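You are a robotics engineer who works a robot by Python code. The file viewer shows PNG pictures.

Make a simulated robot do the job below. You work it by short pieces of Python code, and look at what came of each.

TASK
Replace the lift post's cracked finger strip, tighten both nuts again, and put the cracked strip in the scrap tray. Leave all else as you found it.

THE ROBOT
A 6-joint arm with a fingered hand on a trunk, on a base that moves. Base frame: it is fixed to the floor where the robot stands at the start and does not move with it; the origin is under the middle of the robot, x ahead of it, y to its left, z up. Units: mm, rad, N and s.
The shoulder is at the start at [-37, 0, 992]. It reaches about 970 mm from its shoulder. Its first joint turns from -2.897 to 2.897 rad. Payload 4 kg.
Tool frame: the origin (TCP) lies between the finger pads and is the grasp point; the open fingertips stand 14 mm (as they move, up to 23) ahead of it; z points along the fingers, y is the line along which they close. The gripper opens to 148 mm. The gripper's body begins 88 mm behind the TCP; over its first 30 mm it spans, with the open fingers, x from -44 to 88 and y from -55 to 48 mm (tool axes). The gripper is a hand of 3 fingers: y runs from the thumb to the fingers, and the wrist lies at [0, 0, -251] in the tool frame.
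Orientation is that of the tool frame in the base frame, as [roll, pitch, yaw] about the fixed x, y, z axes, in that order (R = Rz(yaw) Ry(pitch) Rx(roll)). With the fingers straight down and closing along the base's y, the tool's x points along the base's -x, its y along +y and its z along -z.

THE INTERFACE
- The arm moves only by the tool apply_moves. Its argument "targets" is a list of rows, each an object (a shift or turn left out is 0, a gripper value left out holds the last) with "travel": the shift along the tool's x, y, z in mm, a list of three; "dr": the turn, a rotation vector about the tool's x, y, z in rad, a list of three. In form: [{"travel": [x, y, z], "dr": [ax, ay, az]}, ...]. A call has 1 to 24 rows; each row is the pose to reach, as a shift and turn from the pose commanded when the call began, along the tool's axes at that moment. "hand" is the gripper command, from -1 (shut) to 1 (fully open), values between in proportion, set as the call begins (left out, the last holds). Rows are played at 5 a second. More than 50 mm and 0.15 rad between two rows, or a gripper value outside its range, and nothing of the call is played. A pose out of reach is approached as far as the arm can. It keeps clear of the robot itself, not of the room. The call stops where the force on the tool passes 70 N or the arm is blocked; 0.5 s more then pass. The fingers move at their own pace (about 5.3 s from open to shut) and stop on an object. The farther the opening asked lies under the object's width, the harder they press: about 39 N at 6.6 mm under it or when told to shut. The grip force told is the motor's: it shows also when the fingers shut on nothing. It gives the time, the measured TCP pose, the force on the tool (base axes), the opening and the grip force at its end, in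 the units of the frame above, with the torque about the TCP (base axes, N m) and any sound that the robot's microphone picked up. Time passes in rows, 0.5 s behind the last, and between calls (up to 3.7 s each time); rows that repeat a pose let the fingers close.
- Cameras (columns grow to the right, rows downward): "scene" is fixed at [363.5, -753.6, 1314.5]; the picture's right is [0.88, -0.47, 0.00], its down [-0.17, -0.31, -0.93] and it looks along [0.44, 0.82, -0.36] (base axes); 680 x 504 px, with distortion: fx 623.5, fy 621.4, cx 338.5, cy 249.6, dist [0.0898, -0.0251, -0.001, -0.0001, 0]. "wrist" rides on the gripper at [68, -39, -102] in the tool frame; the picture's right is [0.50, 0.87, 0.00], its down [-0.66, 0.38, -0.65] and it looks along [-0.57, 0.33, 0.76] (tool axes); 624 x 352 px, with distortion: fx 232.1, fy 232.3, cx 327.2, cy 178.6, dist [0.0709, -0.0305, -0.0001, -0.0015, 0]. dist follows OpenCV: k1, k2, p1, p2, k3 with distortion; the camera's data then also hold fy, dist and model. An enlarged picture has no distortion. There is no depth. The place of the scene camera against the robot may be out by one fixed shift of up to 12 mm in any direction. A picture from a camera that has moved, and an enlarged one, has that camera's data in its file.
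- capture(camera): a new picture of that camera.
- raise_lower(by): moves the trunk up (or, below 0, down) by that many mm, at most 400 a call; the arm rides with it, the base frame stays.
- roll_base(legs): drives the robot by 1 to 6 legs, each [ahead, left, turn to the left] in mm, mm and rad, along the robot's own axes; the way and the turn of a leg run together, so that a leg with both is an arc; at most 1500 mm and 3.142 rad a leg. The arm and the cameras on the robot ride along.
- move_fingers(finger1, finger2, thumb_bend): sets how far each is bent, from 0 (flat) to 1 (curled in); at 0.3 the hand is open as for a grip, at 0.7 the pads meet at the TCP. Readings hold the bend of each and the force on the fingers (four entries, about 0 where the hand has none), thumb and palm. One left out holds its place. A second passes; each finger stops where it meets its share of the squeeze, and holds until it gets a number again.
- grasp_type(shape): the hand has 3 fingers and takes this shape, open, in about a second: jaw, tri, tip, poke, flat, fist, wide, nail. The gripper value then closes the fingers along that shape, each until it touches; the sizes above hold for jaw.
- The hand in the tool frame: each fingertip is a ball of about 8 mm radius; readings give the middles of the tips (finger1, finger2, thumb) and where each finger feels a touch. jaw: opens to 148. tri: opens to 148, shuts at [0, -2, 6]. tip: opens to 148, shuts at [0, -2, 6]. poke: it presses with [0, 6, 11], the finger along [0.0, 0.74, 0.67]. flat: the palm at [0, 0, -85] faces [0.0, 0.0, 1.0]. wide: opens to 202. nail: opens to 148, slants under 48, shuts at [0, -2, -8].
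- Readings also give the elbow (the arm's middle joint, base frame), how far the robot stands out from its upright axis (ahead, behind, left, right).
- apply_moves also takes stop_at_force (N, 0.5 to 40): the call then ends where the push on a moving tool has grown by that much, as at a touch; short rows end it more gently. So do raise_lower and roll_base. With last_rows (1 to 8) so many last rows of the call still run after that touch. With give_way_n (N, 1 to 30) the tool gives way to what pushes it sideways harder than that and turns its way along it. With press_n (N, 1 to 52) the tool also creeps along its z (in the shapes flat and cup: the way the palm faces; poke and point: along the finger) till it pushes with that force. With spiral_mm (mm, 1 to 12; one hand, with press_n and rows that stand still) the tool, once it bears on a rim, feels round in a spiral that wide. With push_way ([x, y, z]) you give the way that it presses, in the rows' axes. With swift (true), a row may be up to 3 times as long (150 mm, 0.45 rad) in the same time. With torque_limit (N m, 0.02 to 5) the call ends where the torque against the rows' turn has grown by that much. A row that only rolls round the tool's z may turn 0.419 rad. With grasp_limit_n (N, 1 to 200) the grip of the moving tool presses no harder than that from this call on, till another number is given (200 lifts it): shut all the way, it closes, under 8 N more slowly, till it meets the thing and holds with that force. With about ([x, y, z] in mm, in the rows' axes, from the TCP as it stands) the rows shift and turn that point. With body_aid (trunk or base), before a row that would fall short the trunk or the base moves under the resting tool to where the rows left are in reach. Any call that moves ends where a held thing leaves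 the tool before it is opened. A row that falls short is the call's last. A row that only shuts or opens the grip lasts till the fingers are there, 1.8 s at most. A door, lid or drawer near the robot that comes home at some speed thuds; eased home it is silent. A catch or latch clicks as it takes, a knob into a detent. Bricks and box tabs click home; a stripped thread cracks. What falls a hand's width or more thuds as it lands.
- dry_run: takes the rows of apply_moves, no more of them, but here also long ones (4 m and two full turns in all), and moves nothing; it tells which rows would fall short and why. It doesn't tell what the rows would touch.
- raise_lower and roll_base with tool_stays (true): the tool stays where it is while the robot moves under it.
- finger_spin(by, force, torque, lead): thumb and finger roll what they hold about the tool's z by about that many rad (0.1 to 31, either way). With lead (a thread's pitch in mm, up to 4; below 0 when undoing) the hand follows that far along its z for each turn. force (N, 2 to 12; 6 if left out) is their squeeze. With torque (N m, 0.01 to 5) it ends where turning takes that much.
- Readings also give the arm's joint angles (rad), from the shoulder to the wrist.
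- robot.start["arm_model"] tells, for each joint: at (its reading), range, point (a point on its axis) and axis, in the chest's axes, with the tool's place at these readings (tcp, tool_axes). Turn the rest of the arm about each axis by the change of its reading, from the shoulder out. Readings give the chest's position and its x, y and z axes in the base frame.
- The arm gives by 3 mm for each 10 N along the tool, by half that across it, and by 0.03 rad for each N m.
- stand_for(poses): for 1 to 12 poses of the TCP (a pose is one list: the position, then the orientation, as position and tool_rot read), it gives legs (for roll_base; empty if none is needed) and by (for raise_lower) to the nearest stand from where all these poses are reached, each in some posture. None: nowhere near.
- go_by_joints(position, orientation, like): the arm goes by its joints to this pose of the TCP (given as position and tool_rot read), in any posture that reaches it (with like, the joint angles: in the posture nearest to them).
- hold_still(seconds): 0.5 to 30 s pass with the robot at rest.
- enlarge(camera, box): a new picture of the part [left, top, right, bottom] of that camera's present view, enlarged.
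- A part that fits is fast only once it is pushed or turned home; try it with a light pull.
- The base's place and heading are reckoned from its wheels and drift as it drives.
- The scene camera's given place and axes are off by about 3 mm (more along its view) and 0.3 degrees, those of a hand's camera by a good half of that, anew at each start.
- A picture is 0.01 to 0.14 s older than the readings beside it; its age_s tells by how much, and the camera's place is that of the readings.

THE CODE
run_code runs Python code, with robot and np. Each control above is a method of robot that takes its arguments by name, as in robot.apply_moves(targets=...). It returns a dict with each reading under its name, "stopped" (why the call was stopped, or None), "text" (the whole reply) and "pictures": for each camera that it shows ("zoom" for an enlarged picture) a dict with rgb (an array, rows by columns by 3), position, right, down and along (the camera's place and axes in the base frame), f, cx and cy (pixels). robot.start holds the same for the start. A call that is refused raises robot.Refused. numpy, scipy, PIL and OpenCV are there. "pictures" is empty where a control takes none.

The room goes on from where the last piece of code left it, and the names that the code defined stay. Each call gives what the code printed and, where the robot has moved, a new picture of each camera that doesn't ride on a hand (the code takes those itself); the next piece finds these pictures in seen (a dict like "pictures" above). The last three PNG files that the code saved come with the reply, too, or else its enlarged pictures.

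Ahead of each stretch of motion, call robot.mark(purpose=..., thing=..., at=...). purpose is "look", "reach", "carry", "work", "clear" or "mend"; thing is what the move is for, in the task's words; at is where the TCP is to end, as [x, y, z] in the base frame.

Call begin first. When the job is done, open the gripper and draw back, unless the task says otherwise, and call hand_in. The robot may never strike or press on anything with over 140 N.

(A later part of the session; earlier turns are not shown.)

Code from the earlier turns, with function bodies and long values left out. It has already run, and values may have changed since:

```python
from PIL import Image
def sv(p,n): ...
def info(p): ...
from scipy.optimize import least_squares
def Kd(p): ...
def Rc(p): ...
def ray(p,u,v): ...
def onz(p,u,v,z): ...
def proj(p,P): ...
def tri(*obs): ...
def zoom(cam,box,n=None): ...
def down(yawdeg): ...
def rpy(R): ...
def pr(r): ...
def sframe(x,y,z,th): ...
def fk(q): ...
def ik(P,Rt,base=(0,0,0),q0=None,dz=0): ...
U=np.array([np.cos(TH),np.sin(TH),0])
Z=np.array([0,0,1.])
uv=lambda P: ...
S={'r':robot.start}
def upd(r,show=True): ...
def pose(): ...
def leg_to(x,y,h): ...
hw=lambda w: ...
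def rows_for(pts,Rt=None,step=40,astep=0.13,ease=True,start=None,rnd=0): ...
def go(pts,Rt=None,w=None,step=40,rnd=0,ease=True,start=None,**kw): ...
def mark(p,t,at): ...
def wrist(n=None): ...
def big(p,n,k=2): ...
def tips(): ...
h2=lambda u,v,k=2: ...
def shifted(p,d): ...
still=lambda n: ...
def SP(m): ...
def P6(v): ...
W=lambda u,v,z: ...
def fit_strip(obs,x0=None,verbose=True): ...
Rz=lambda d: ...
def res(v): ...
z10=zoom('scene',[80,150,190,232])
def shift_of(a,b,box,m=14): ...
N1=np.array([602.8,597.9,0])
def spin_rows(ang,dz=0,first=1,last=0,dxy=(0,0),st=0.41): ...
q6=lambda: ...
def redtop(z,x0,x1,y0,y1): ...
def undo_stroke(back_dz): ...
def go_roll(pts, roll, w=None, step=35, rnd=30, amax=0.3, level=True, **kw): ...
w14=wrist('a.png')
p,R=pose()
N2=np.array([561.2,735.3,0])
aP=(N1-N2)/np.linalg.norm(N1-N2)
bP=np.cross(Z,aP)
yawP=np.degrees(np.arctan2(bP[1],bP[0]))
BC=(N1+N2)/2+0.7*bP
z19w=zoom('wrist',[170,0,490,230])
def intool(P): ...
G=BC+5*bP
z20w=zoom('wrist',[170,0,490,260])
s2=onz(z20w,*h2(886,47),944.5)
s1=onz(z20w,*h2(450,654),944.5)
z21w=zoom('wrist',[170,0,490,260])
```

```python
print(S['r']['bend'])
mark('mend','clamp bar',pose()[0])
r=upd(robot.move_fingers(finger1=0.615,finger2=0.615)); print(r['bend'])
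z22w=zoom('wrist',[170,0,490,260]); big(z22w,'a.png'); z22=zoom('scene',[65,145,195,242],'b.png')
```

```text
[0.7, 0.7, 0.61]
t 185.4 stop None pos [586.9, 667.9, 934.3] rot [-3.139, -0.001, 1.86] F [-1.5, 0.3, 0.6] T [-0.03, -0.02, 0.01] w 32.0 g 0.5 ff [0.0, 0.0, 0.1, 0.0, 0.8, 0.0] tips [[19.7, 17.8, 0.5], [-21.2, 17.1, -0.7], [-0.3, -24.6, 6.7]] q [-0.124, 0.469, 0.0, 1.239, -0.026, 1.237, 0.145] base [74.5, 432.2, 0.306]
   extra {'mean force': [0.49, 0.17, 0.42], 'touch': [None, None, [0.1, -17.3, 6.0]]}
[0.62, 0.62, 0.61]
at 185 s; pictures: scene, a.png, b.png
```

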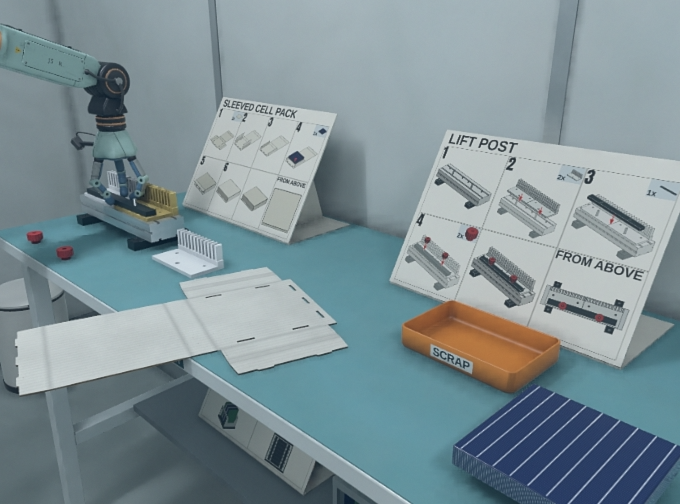

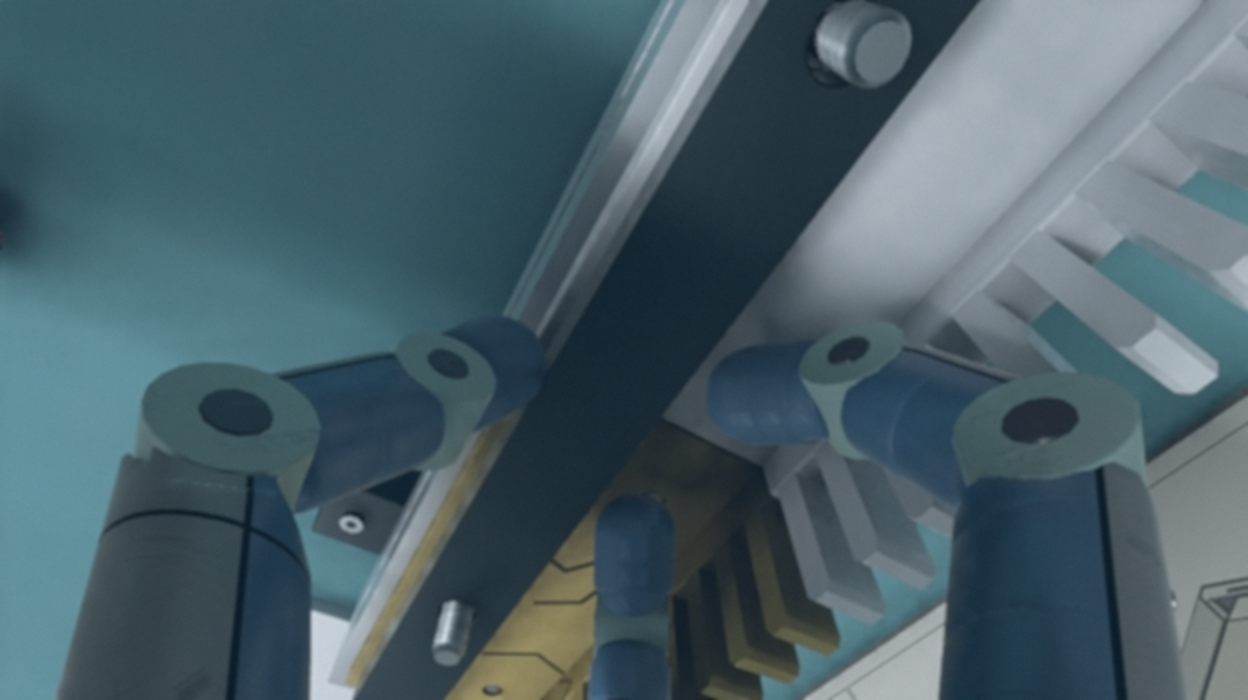

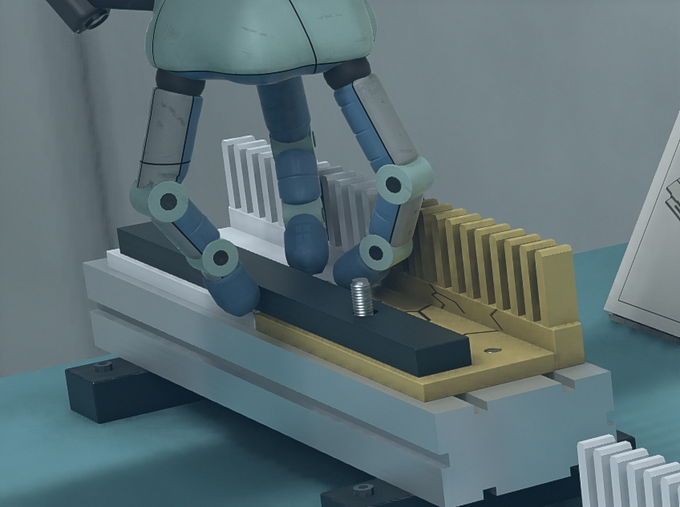

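```python
def rel(tr,n=1,first=0,last=0,dr=(0,0,0),**kw):
    rows=still(first)+[{'travel':[float(x*i/n) for x in tr],'dr':[float(x*i/n) for x in dr]} for i in range(1,n+1)]
    return upd(robot.apply_moves(targets=rows+[rows[-1]]*last,**kw))
r=rel((1.5,-2,0.6),n=2,first=2,hand=hw(42),grasp_limit_n=14); print(r['bend'])
z22w=zoom('wrist',[170,0,490,260]); big(z22w,'a.png'); z22=zoom('scene',[65,145,195,242],'b.png')
```

```text
t 186.7 stop None pos [584.9, 669.3, 934.3] rot [-3.14, 0.001, 1.864] F [-0.2, 0.3, 0.1] T [0.0, 0.0, 0.01] w 41.2 g 0.0 ff [0.3, 0.3, 0.0, 0.0, 0.0, 0.0] tips [[25.0, 15.1, 6.2], [-24.3, 15.3, 6.3], [-0.1, -28.6, 5.7]] q [-0.126, 0.464, 0.0, 1.246, -0.028, 1.234, 0.148] base [74.5, 432.2, 0.306]
   extra {'touch': [[24.4, 7.4, 6.4], None, None], "joints allow a turn about the tool's z of": [2.793, -3.142]}
[0.59, 0.59, 0.59]
at 187 s; pictures: scene, a.png, b.png
```

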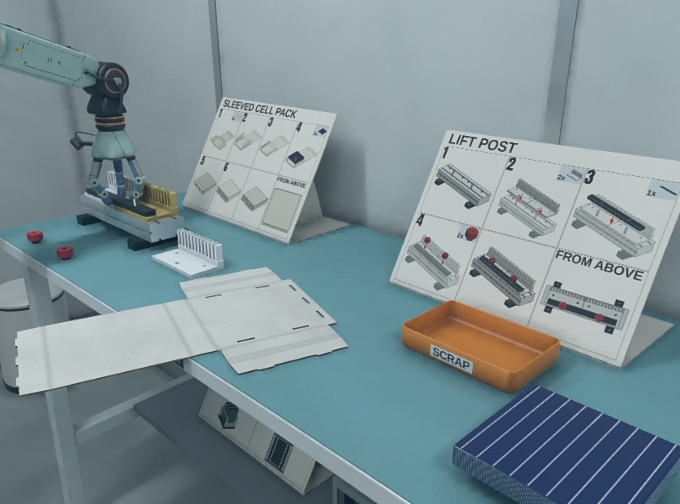

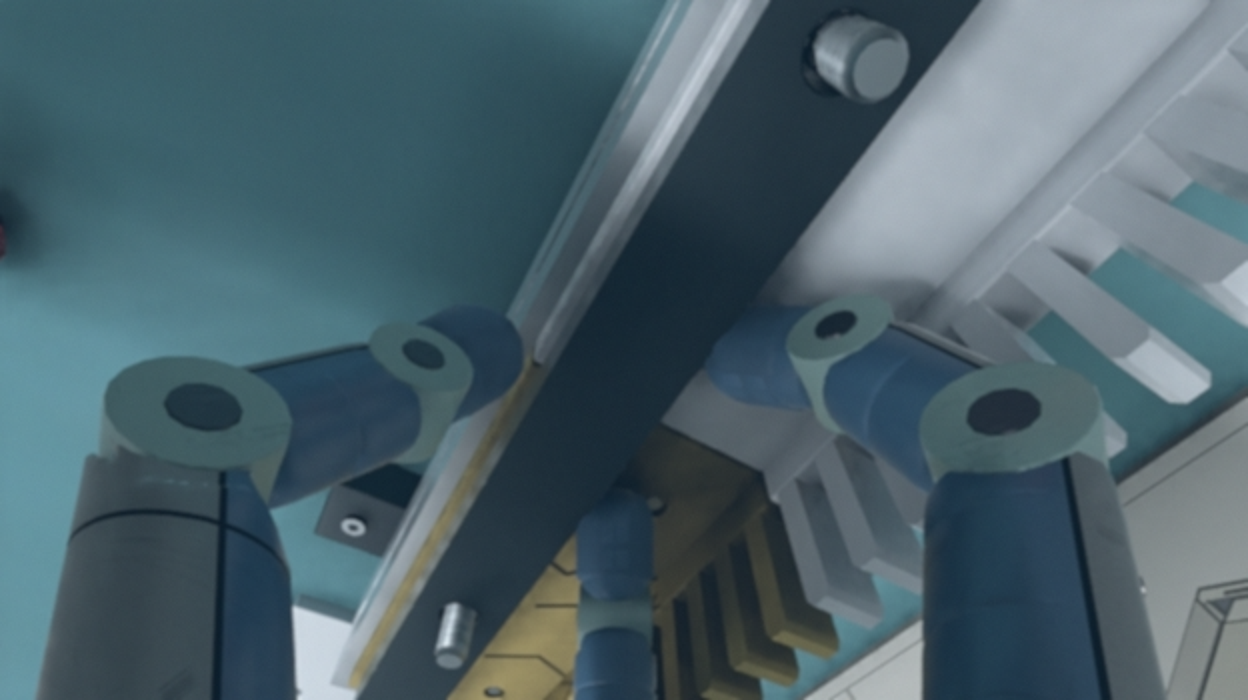

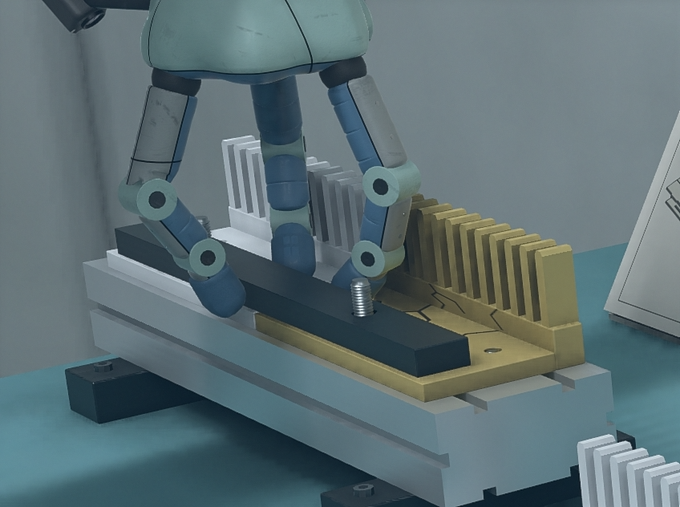

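```python
r=upd(robot.move_fingers(thumb_bend=0.66)); print(r['bend'])
z22w=zoom('wrist',[170,0,490,260]); big(z22w,'a.png'); z22=zoom('scene',[65,145,195,242],'b.png')
```

```text
t 187.9 stop None pos [584.5, 668.2, 934.4] rot [-3.137, 0.0, 1.861] F [-5.7, -2.8, 0.5] T [0.02, -0.07, -0.02] w 28.5 g 9.7 ff [4.4, 3.4, 0.1, 0.1, 11.8, 0.0] tips [[25.8, 17.0, 6.3], [-25.8, 16.7, 5.6], [0.0, -17.8, 6.5]] q [-0.126, 0.461, 0.0, 1.253, -0.026, 1.232, 0.148] base [74.4, 432.2, 0.306]
   extra {'mean force': [-1.75, -0.85, 0.07], 'touch': [[25.5, 12.1, 9.0], [-26.0, 11.1, 7.8], [-0.9, -12.8, 7.2]]}
[0.58, 0.58, 0.66]
at 188 s; pictures: scene, a.png, b.png
```

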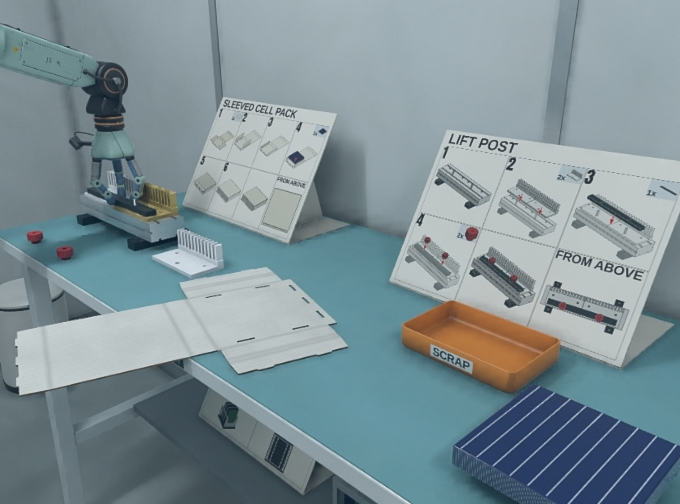

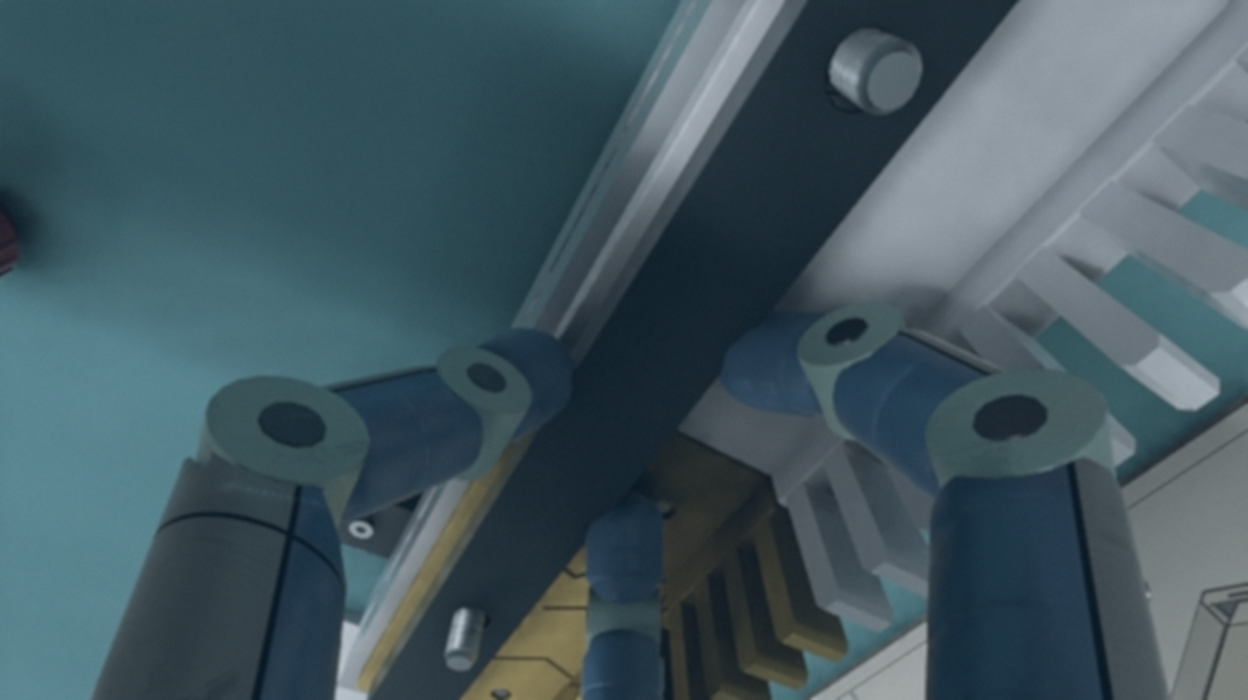

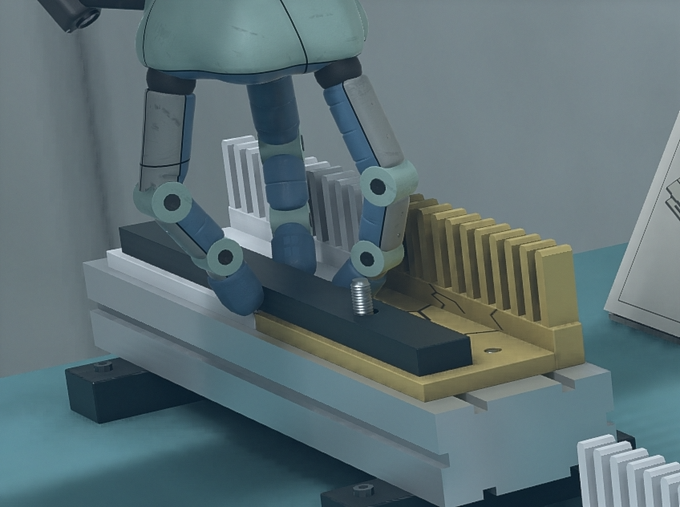

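```python
bar_pose0=pose()
KB=W(655,460,0)
mark('carry','clamp bar',KB+Z*867)
rows=[{'travel':[0,-2.0,0],'dr':[0,0,0]}]+[{'travel':[0,-2.2,-4.5*i],'dr':[0,0,0]} for i in range(1,9)]
r=upd(robot.apply_moves(targets=rows,stop_at_force=10))
z23w=zoom('wrist',[170,0,490,260]); big(z23w,'a.png'); z23=zoom('scene',[65,145,195,242],'b.png'); bar_pose1=pose()
```

```text
t 190.2 stop None pos [582.7, 667.8, 969.1] rot [-3.14, 0.0, 1.862] F [0.6, 0.5, -2.1] T [-0.01, -0.01, 0.02] w 29.8 g 2.2 ff [1.4, 1.4, 0.0, 0.0, 2.7, 0.1] tips [[25.8, 17.0, 6.3], [-25.8, 16.7, 5.6], [-0.2, -20.4, 7.0]] q [-0.129, 0.433, 0.0, 1.197, -0.026, 1.314, 0.148] base [74.5, 432.2, 0.306]
   extra {'touch': [[25.0, 10.2, 6.1], [-24.8, 10.1, 6.4], [-0.4, -14.0, 6.9]], "joints allow a turn about the tool's z of": [2.793, -3.142]}
at 190 s; pictures: scene, a.png, b.png
```

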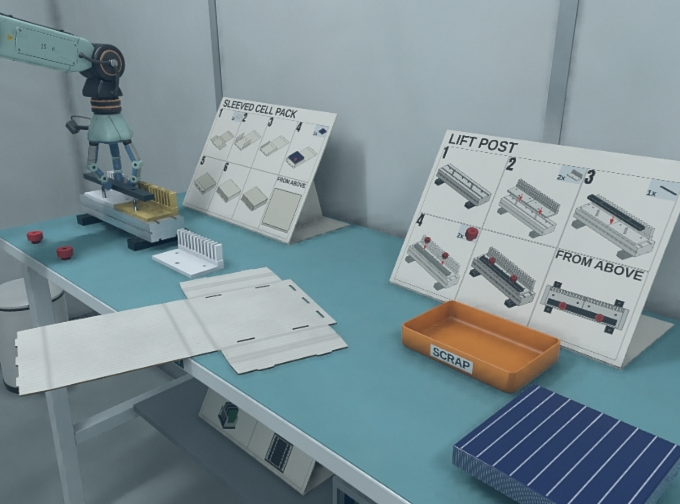

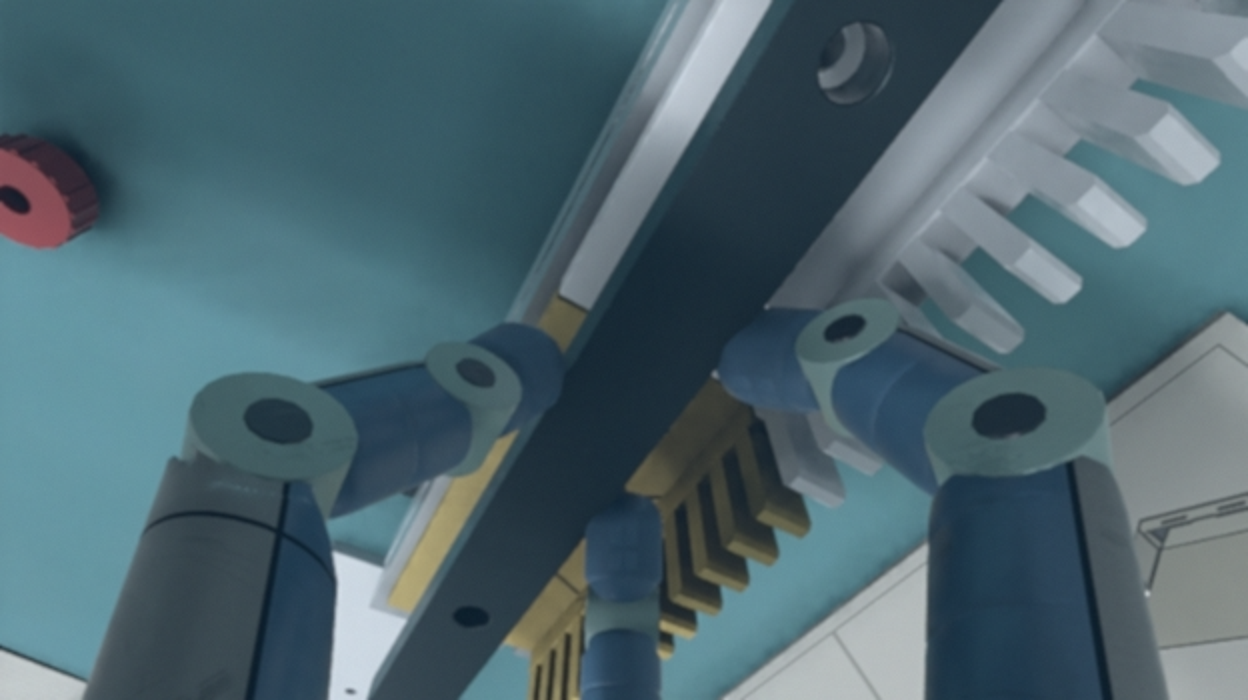

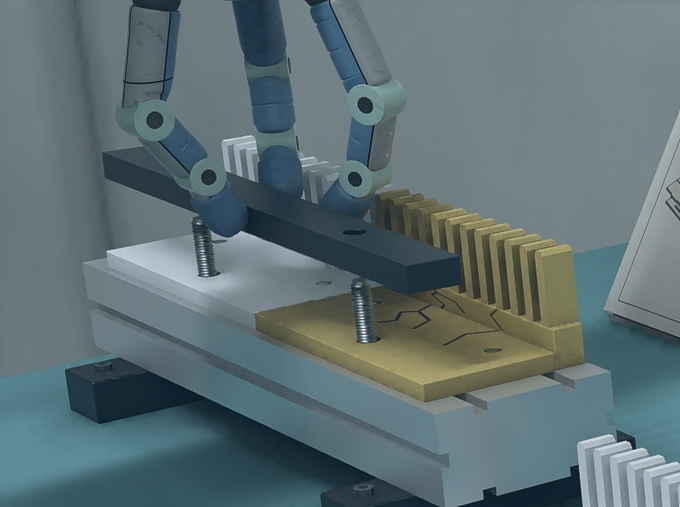

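```python
r=upd(robot.move_fingers(thumb_bend=0.665)); print(r['bend'])
z24w=zoom('wrist',[170,0,490,260]); big(z24w,'a.png')
if r['grasp_force']>4:
    p,R=pose()
    r=go([p+Z*3-U*15,KB+Z*960,KB+Z*878],down(yawP),step=25,rnd=35,grasp_limit_n=25)
    z24=zoom('scene',[20,165,190,292],'b.png')
```

```text
t 191.1 stop None pos [582.5, 667.7, 968.9] rot [-3.141, 0.0, 1.86] F [-0.4, -0.6, -2.1] T [0.03, -0.03, -0.02] w 28.1 g 11.1 ff [5.5, 5.5, 0.0, 0.0, 10.8, 0.0] tips [[24.7, 21.3, 7.7], [-25.3, 20.9, 7.2], [-0.2, -13.8, 4.1]] q [-0.129, 0.433, 0.0, 1.197, -0.026, 1.314, 0.148] base [74.5, 432.2, 0.306]
   extra {'mean force': [0.12, -0.13, -1.93], 'touch': [[24.9, 15.0, 6.6], [-25.0, 15.2, 6.5], [-0.1, -9.0, 5.4]]}
[0.57, 0.57, 0.66]
t 192.3 stop stopped in row 5: the held thing left the tool; the commanded pose is now the measured one pos [513.0, 643.6, 964.0] rot [3.14, 0.0, 1.861] F [0.1, -0.1, 0.0] T [-0.03, -0.04, 0.01] w 23.0 g 0.1 ff [0.0, 0.1, 0.1, 0.1, 0.1, 0.1] tips [[25.4, 14.5, 5.6], [-25.1, 14.5, 5.9], [0.9, -14.4, 5.8]] q [-0.143, 0.227, 0.0, 1.553, -0.031, 1.161, 0.169] base [74.5, 432.2, 0.306]
   extra {"joints allow a turn about the tool's z of": [2.793, -3.142], 'stopped in row 5': 'the held thing left the tool; the commanded pose is now the measured one'}
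at 192 s; pictures: scene, a.png, b.png
```

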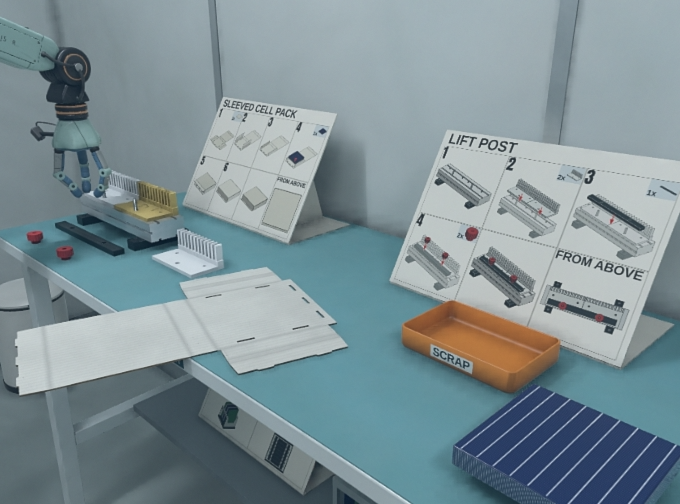

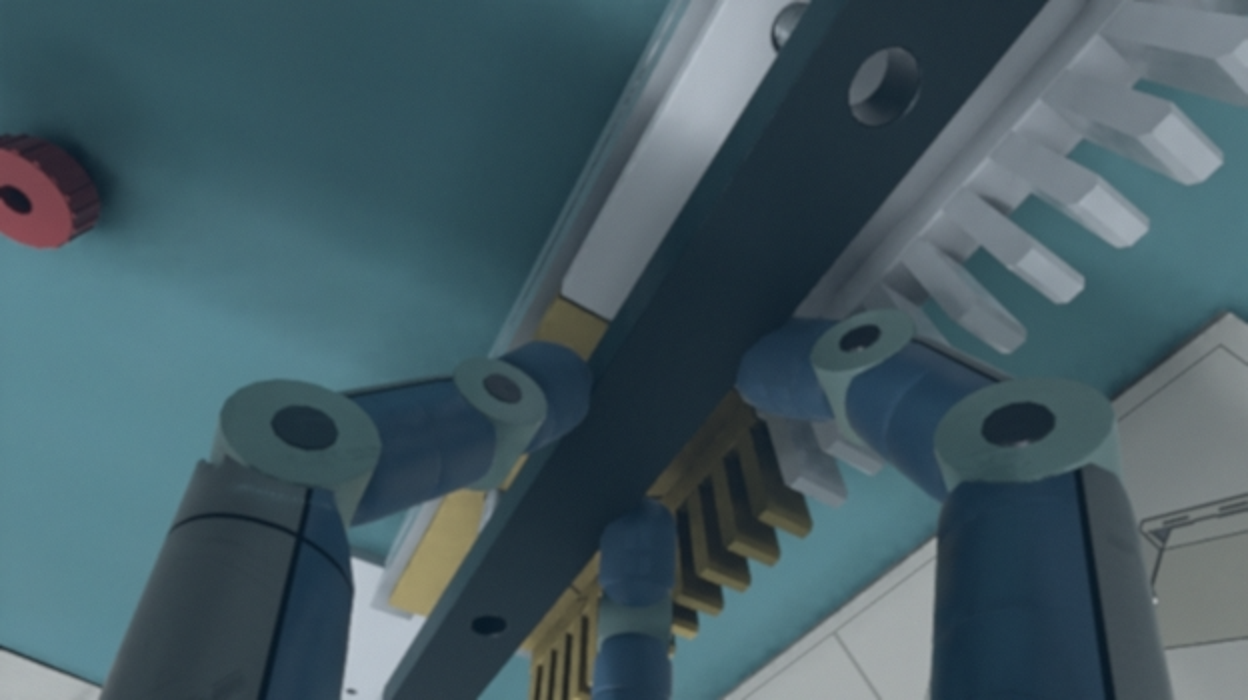

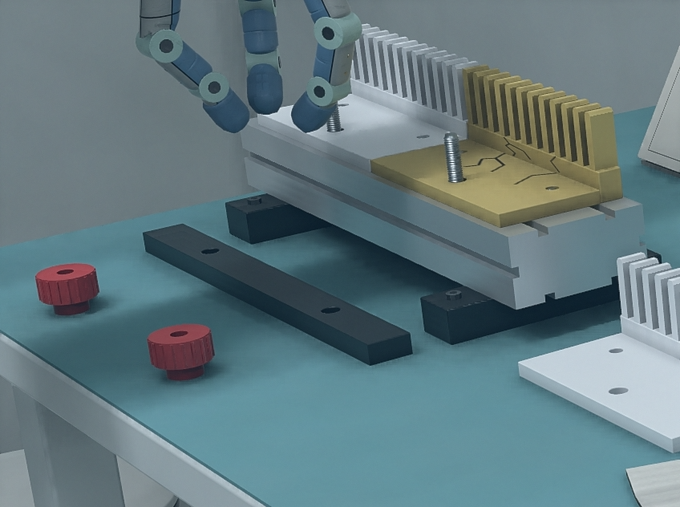

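```python
print(S['r']['text'])
def bar_in(pw,ps_,hA,hB):
    p,R=ps_
    def f(z): return np.linalg.norm(onz(pw,*h2(*hA),z[0])-onz(pw,*h2(*hB),z[0]))-142.5
    z=least_squares(f,[p[2]-3]).x[0]; A=onz(pw,*h2(*hA),z);Bq=onz(pw,*h2(*hB),z); return R.T@(A-p),R.T@(Bq-p)
print(bar_in(z23w,bar_pose1,(856,62),(471,617)))
print(bar_in(z24w,bar_pose1,(885,86),(488,625)))
print(bar_in(z22w,bar_pose0,(865,73),(472,617)))
Image.fromarray(np.hstack([z22w['rgb'][120:330,200:440],z23w['rgb'][120:330,200:440],z24w['rgb'][120:330,200:440]])).resize((1800,525),Image.BICUBIC).point(lambda v:min(255,int(v*1.8))).save('a.png')
w25=wrist('b.png')
z25=zoom('scene',[50,200,140,268],'c.png')
zz=zoom('scene',[80,150,190,232]); print(shift_of(z10,zz,(420,420,600,490)))
```

```text
time_s: 192.3
position: [513.0, 643.6, 964.0]
tool_rot: [3.14, 0.0, 1.861]
contact_force: [0.1, -0.1, 0.0]
torque: [-0.03, -0.04, 0.01]
gripper_width: 23.0
grasp_force: 0.1
shape: fingers
bend: [0.59, 0.59, 0.66]
finger forces: [0.0, 0.1, 0.1, 0.1, 0.1, 0.1]
fingertips: [[25.4, 14.5, 5.6], [-25.1, 14.5, 5.9], [0.9, -14.4, 5.8]]
joint angles: [-0.143, 0.227, 0.0, 1.553, -0.031, 1.161, 0.169]
elbow: [216.5, 496.7, 1316.9]
joints allow a turn about the tool's z of: [2.793, -3.142]
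trunk travel left (down, up): [-141.0, 176.0]
robot x, y, heading: [74.5, 432.2, 0.306]
stands out: [529.0, 317.0, 330.0, 260.0]
chest position: [12.1, 414.9, 997.6]
chest axes: [[0.9344, 0.2955, -0.199], [-0.3015, 0.9535, 0.0], [0.1897, 0.06, 0.98]]
stopped in row 5: the held thing left the tool; the commanded pose is now the measured one
(array([71.86, -2.78,  2.79]), array([-70.64,  -2.5 ,   2.79]))
(array([71.67,  2.26,  2.36]), array([-70.83,   2.22,   2.36]))
(array([71.82, -1.05,  3.5 ]), array([-70.67,  -2.41,   3.51]))
(array([0.5 , 0.25]), 0.99)
at 192 s; pictures: a.png, b.png, c.png
```

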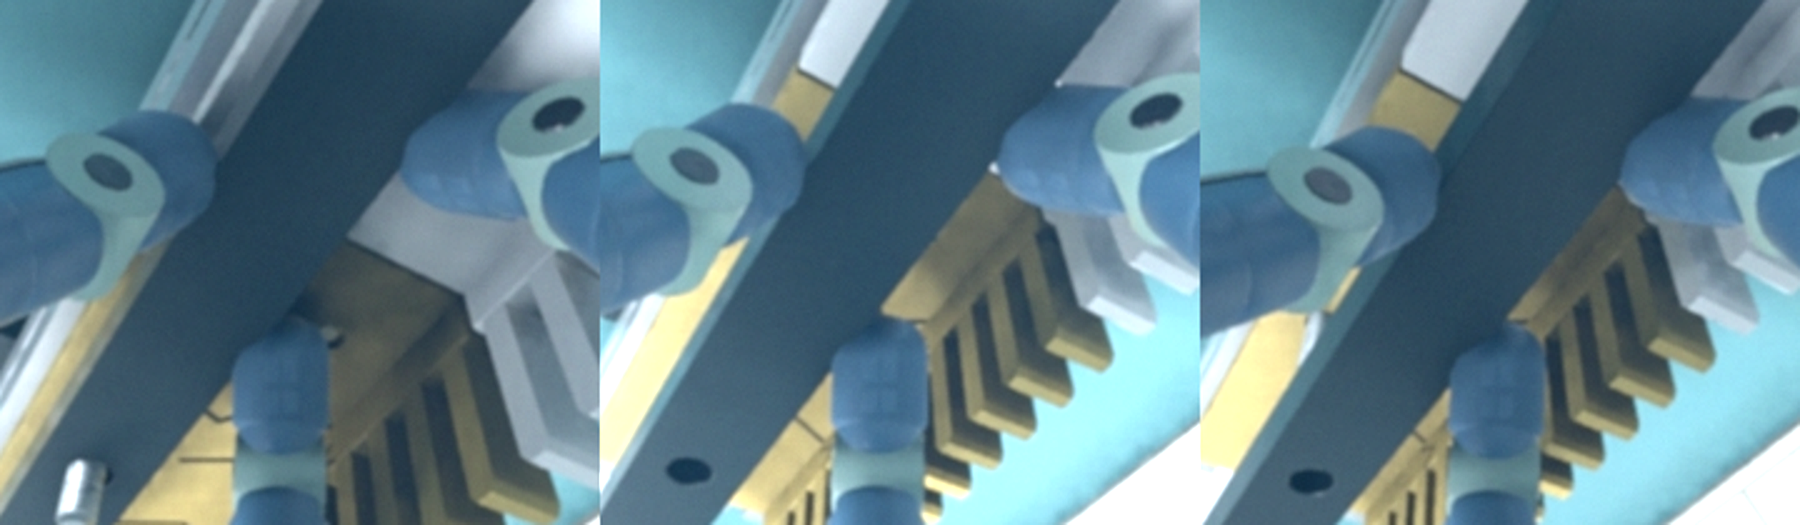

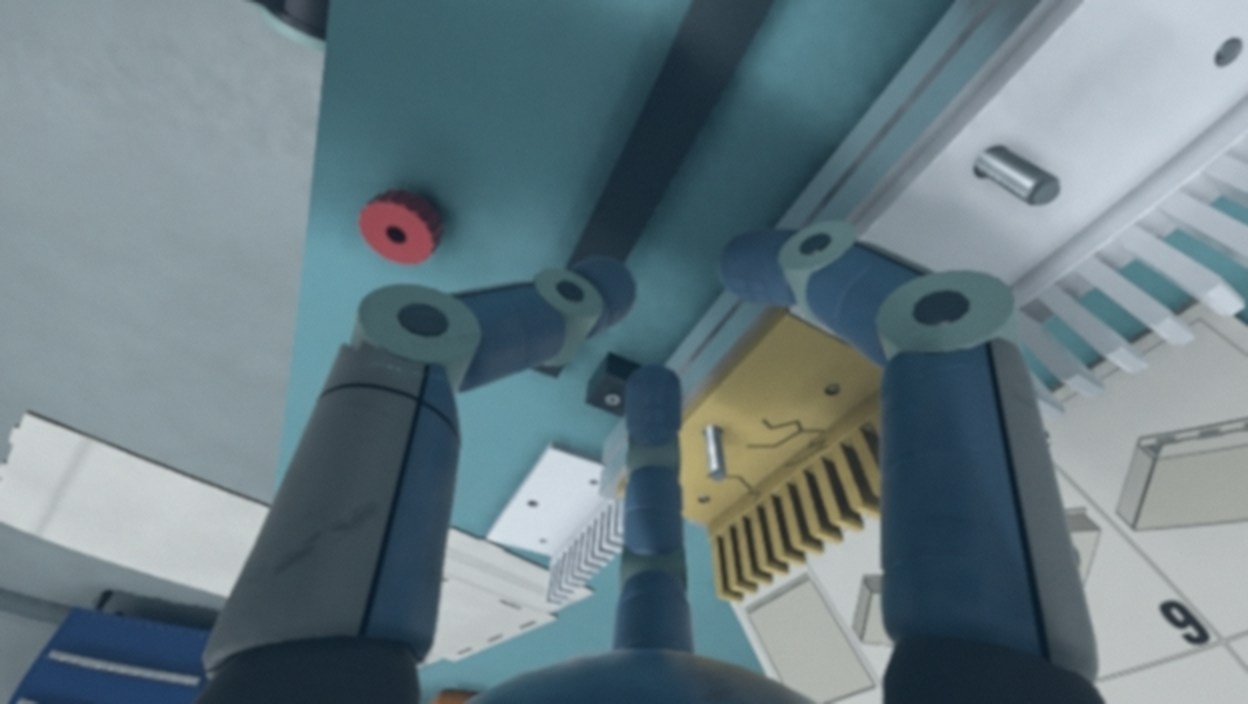

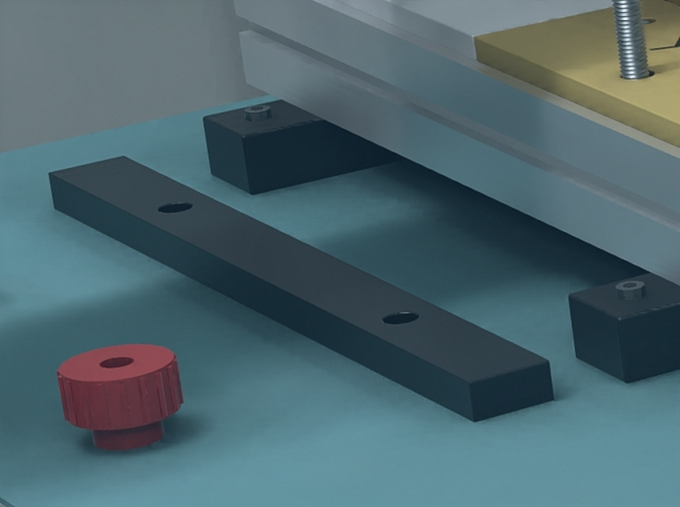

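```python
print(onz(w25,*h2(717,474),944.5),onz(w25,*h2(1044,191),944.5))
G=N1+54*bP
mark('reach','cracked finger strip',G+Z*947)
p,R=pose()
r=go([p+Z*25+U*25,G+Z*1000,G+Z*983],down(yawP),w=54,rnd=30,step=25)
w26=wrist('a.png'); z26w=zoom('wrist',[170,0,490,200]); big(z26w,'b.png'); z26=zoom('scene',[85,145,215,242],'c.png'); print(r['shape'])
```

```text
[599.71 599.76 944.5 ] [559.64 737.27 944.5 ]
t 194.5 stop None pos [656.2, 613.2, 982.2] rot [-3.139, 0.001, 1.861] F [0.1, 1.0, 0.4] T [0.0, 0.04, 0.05] w 53.2 g 0.0 ff [0.0, 0.0, 0.1, 0.0, 0.0, 0.0] tips [[29.2, 17.7, 6.2], [-29.8, 16.4, 5.5], [0.0, -35.1, 6.7]] q [0.009, 0.606, 0.0, 0.845, 0.002, 1.494, 0.007] base [74.5, 432.2, 0.306]
   extra {"joints allow a turn about the tool's z of": [2.967, -2.967]}
tip
at 194 s; pictures: scene, a.png, b.png, c.png
```

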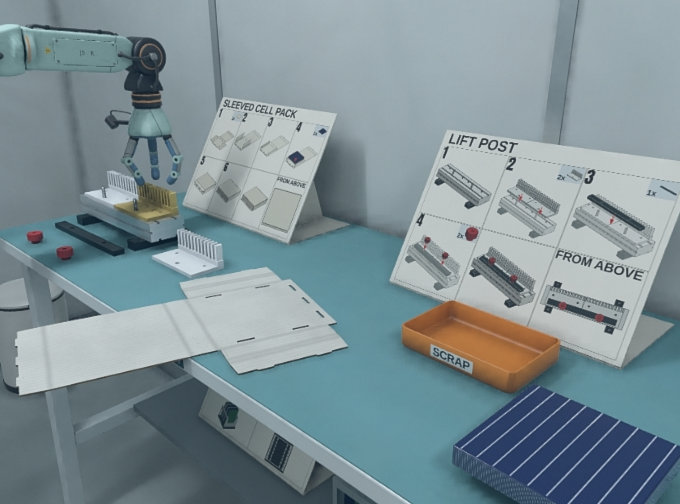

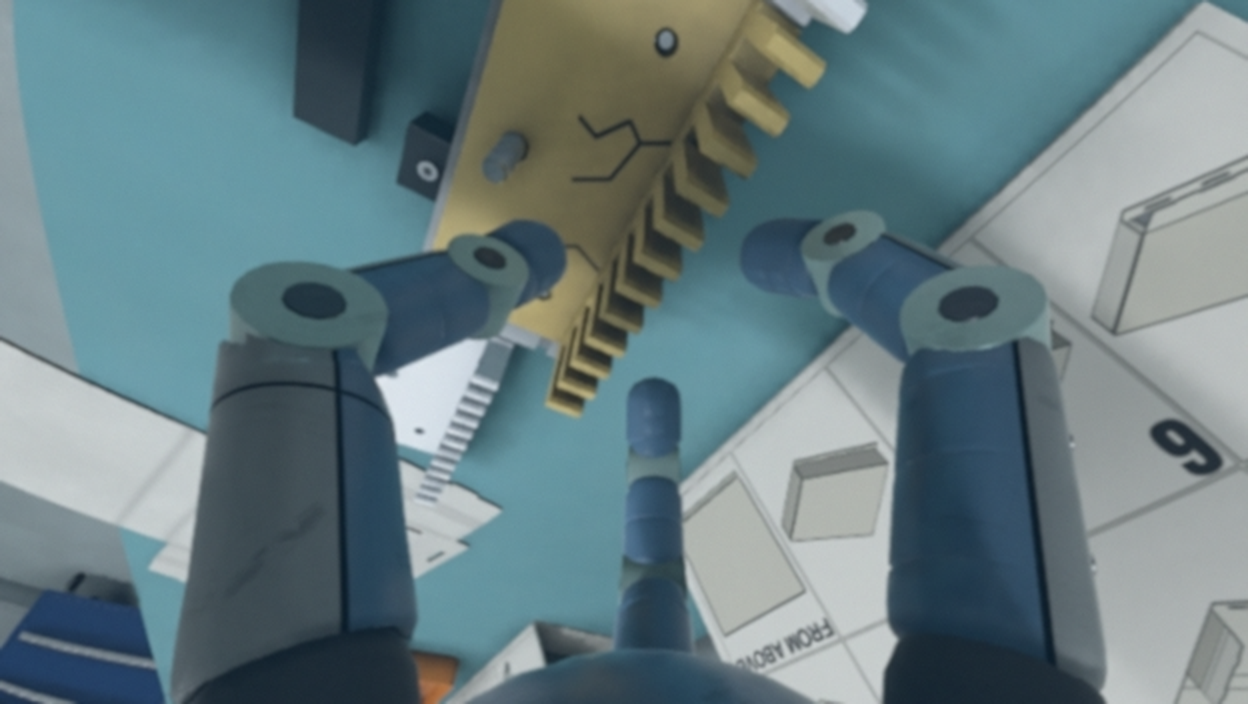

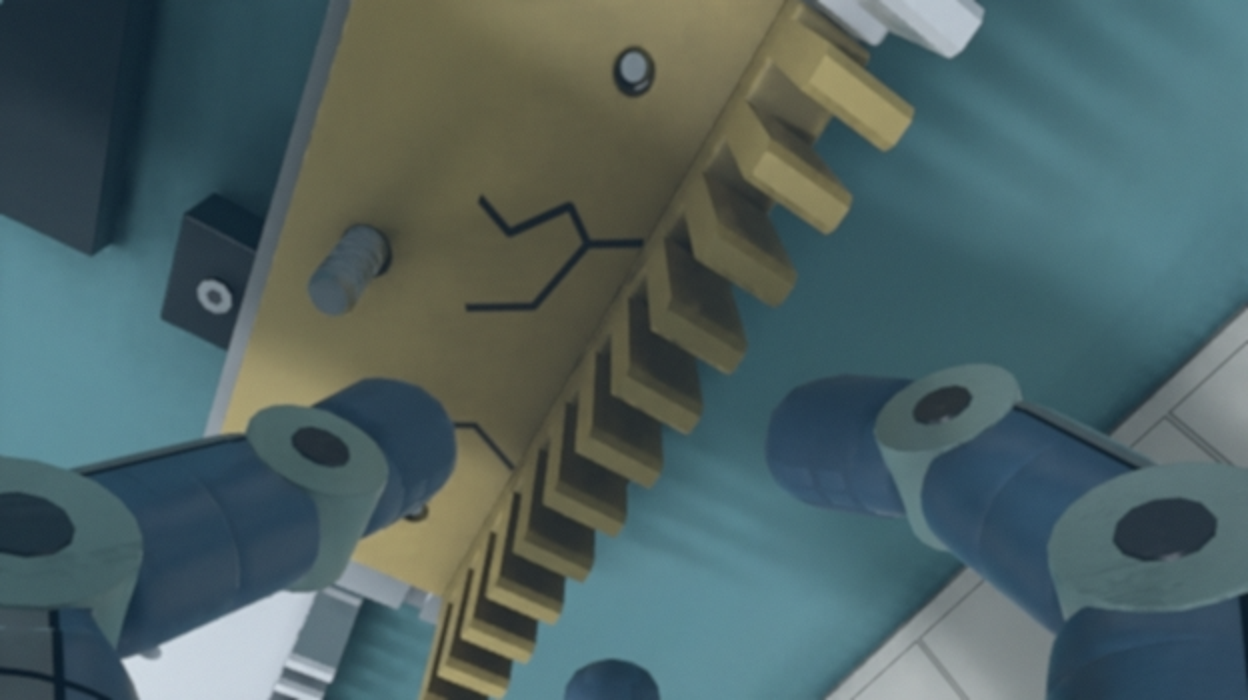

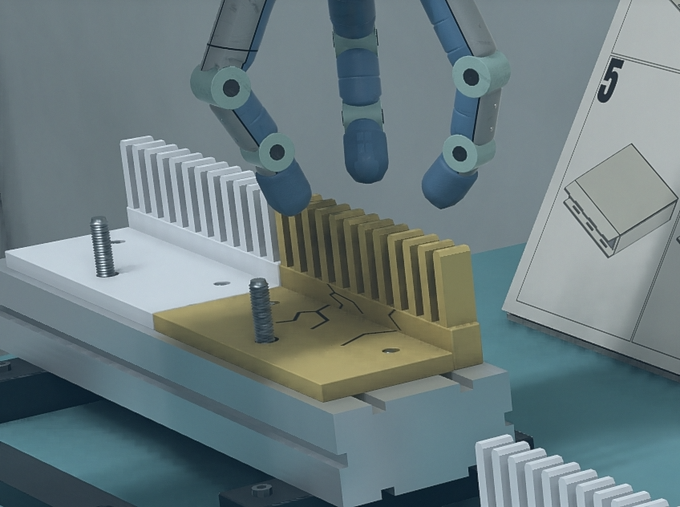

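```python
ob=[(z26w,k,a,b,2) for k,(a,b) in dict(hole=(365,252),h1=(634,72),t1i=(815,66),t1o=(904,131),D=(442,598)).items()]+[(w26,k,a,b,2) for k,(a,b) in dict(t12i=(547,403),t12o=(582,414)).items()]
cp_,cR,_,_=fit_strip(ob)
print(intool(onz(z26w,*h2(330,294),944.5)),intool(cp_+cR@np.array([0,58.9,30])))
G=N1+53.5*bP-1.0*aP
r=go([G+Z*965,G+Z*947],down(yawP),step=5,ease=False,stop_at_force=4)
w27=wrist('a.png'); z27w=zoom('wrist',[150,0,470,200]); big(z27w,'b.png'); z27=zoom('scene',[85,145,215,242],'c.png'); seat_pose=pose()
```

```text
strip [602.27 599.68 911.97] [  0.06  -0.09 -73.35] rms 0.63 in hand [  2.55 -55.36  70.37]
[  3.11 -55.84  37.84] [ 2.59  3.43 40.16]
t 196.4 stop None pos [652.2, 614.8, 948.0] rot [-3.137, 0.0, 1.868] F [-0.8, 0.7, 0.2] T [0.0, -0.02, -0.01] w 53.2 g 0.0 ff [0.1, 0.0, 0.1, 0.0, 0.0, 0.0] tips [[29.2, 17.7, 6.2], [-29.8, 16.4, 5.5], [0.0, -35.1, 6.7]] q [0.005, 0.602, 0.0, 0.953, 0.0, 1.389, 0.002] base [74.5, 432.2, 0.306]
   extra {"joints allow a turn about the tool's z of": [2.967, -2.967]}
at 196 s; pictures: scene, a.png, b.png, c.png
```

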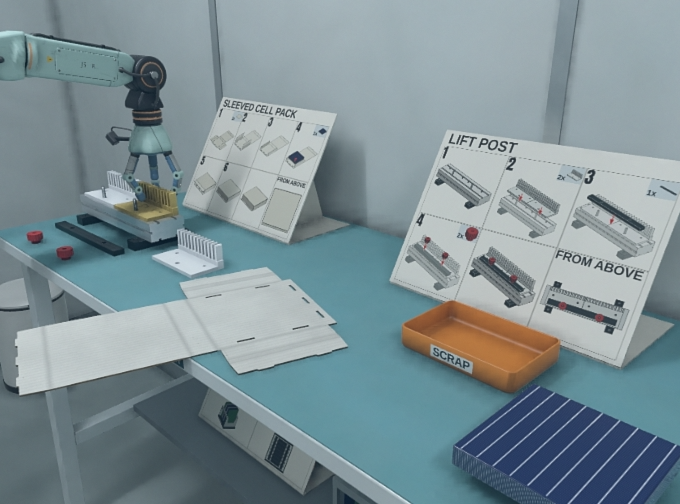

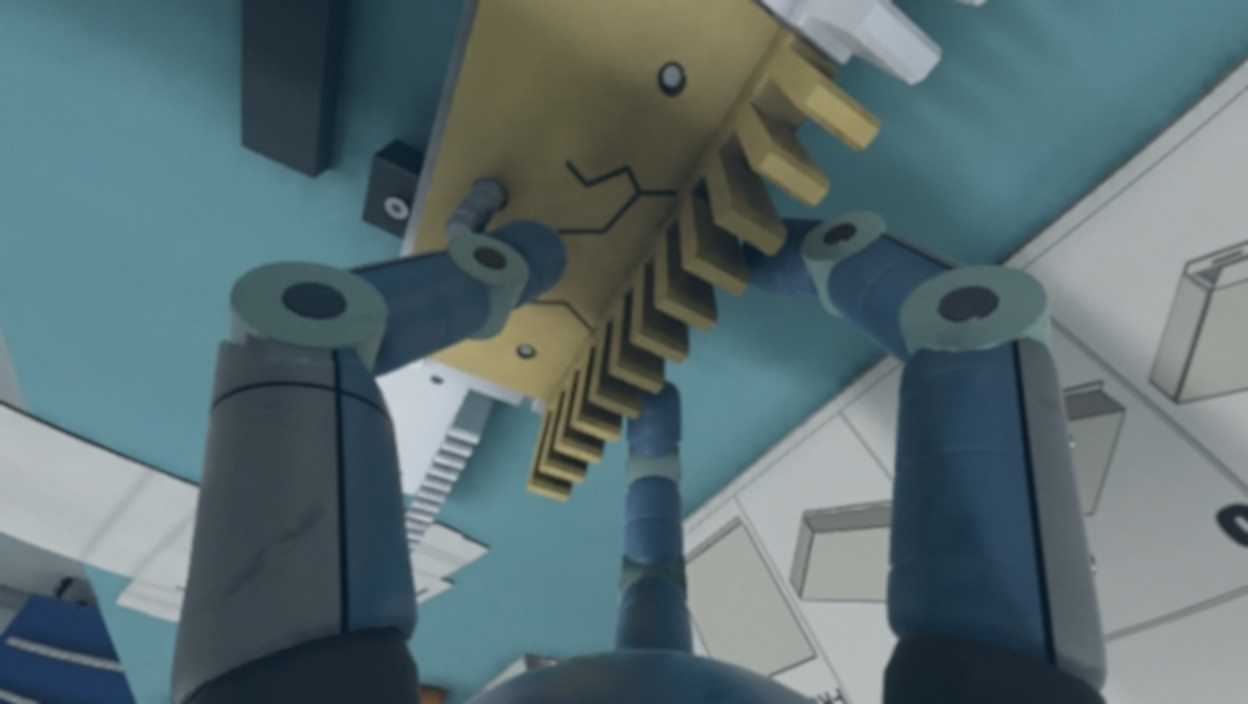

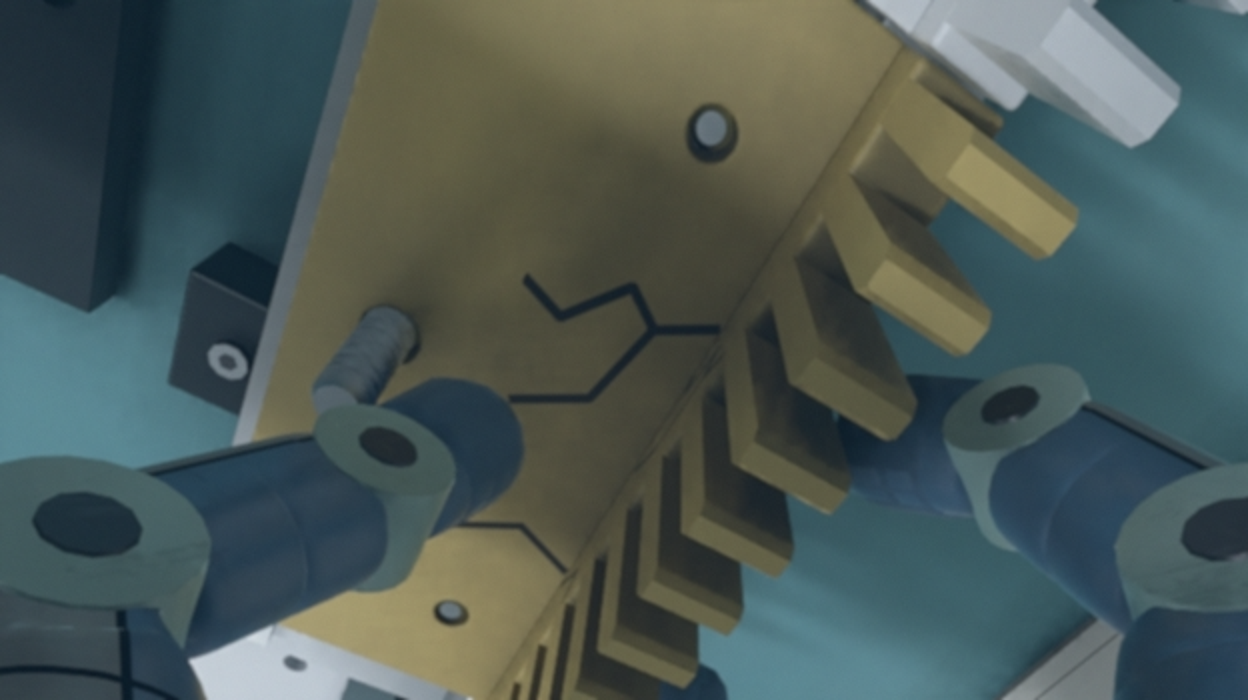

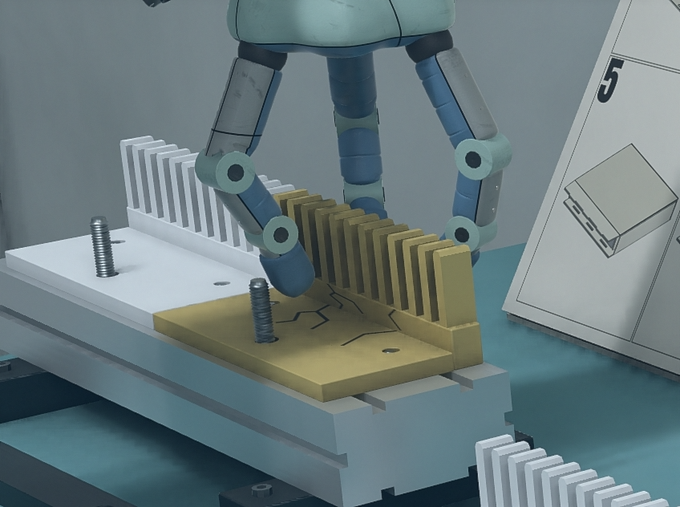

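```python
ob=[(z27w,k,a,b,2) for k,(a,b) in dict(hole=(389,335),h1=(712,133),h2=(451,612),t1i=(958,162),t1o=(1065,238),D=(486,698)).items()]+[(w27,k,a,b,2) for k,(a,b) in dict(t12i=(528,486),t12o=(567,498)).items()]
seat_p,seat_R,_,_=fit_strip(ob)
r=upd(robot.apply_moves(targets=still(5),hand=-1,grasp_limit_n=12)); print(r['bend'])
w28=wrist('a.png'); z28w=zoom('wrist',[150,0,470,200]); big(z28w,'b.png'); z28=zoom('scene',[85,145,215,242],'c.png')
```

```text
strip [601.1  599.11 910.8 ] [ -0.39   0.2  -73.62] rms 0.65 in hand [ -0.03 -53.29  37.45]
t 199.2 stop None pos [652.6, 614.7, 948.0] rot [-3.137, 0.0, 1.868] F [1.8, 0.2, -0.2] T [0.02, 0.01, -0.03] w 20.8 g 8.9 ff [5.6, 4.8, 0.0, 0.0, 7.1, 0.0] tips [[10.4, 10.1, 3.1], [-12.6, 10.9, 3.1], [0.5, -13.8, 5.0]] q [0.005, 0.602, 0.0, 0.953, 0.0, 1.389, 0.002] base [74.5, 432.2, 0.306]
   extra {'mean force': [0.57, 0.35, -0.11], 'touch': [[10.5, 6.5, 2.7], [-12.5, 4.6, 2.7], [2.6, -9.0, 4.8]], "joints allow a turn about the tool's z of": [2.967, -2.967]}
[0.68, 0.66, 0.66]
at 199 s; pictures: scene, a.png, b.png, c.png
```

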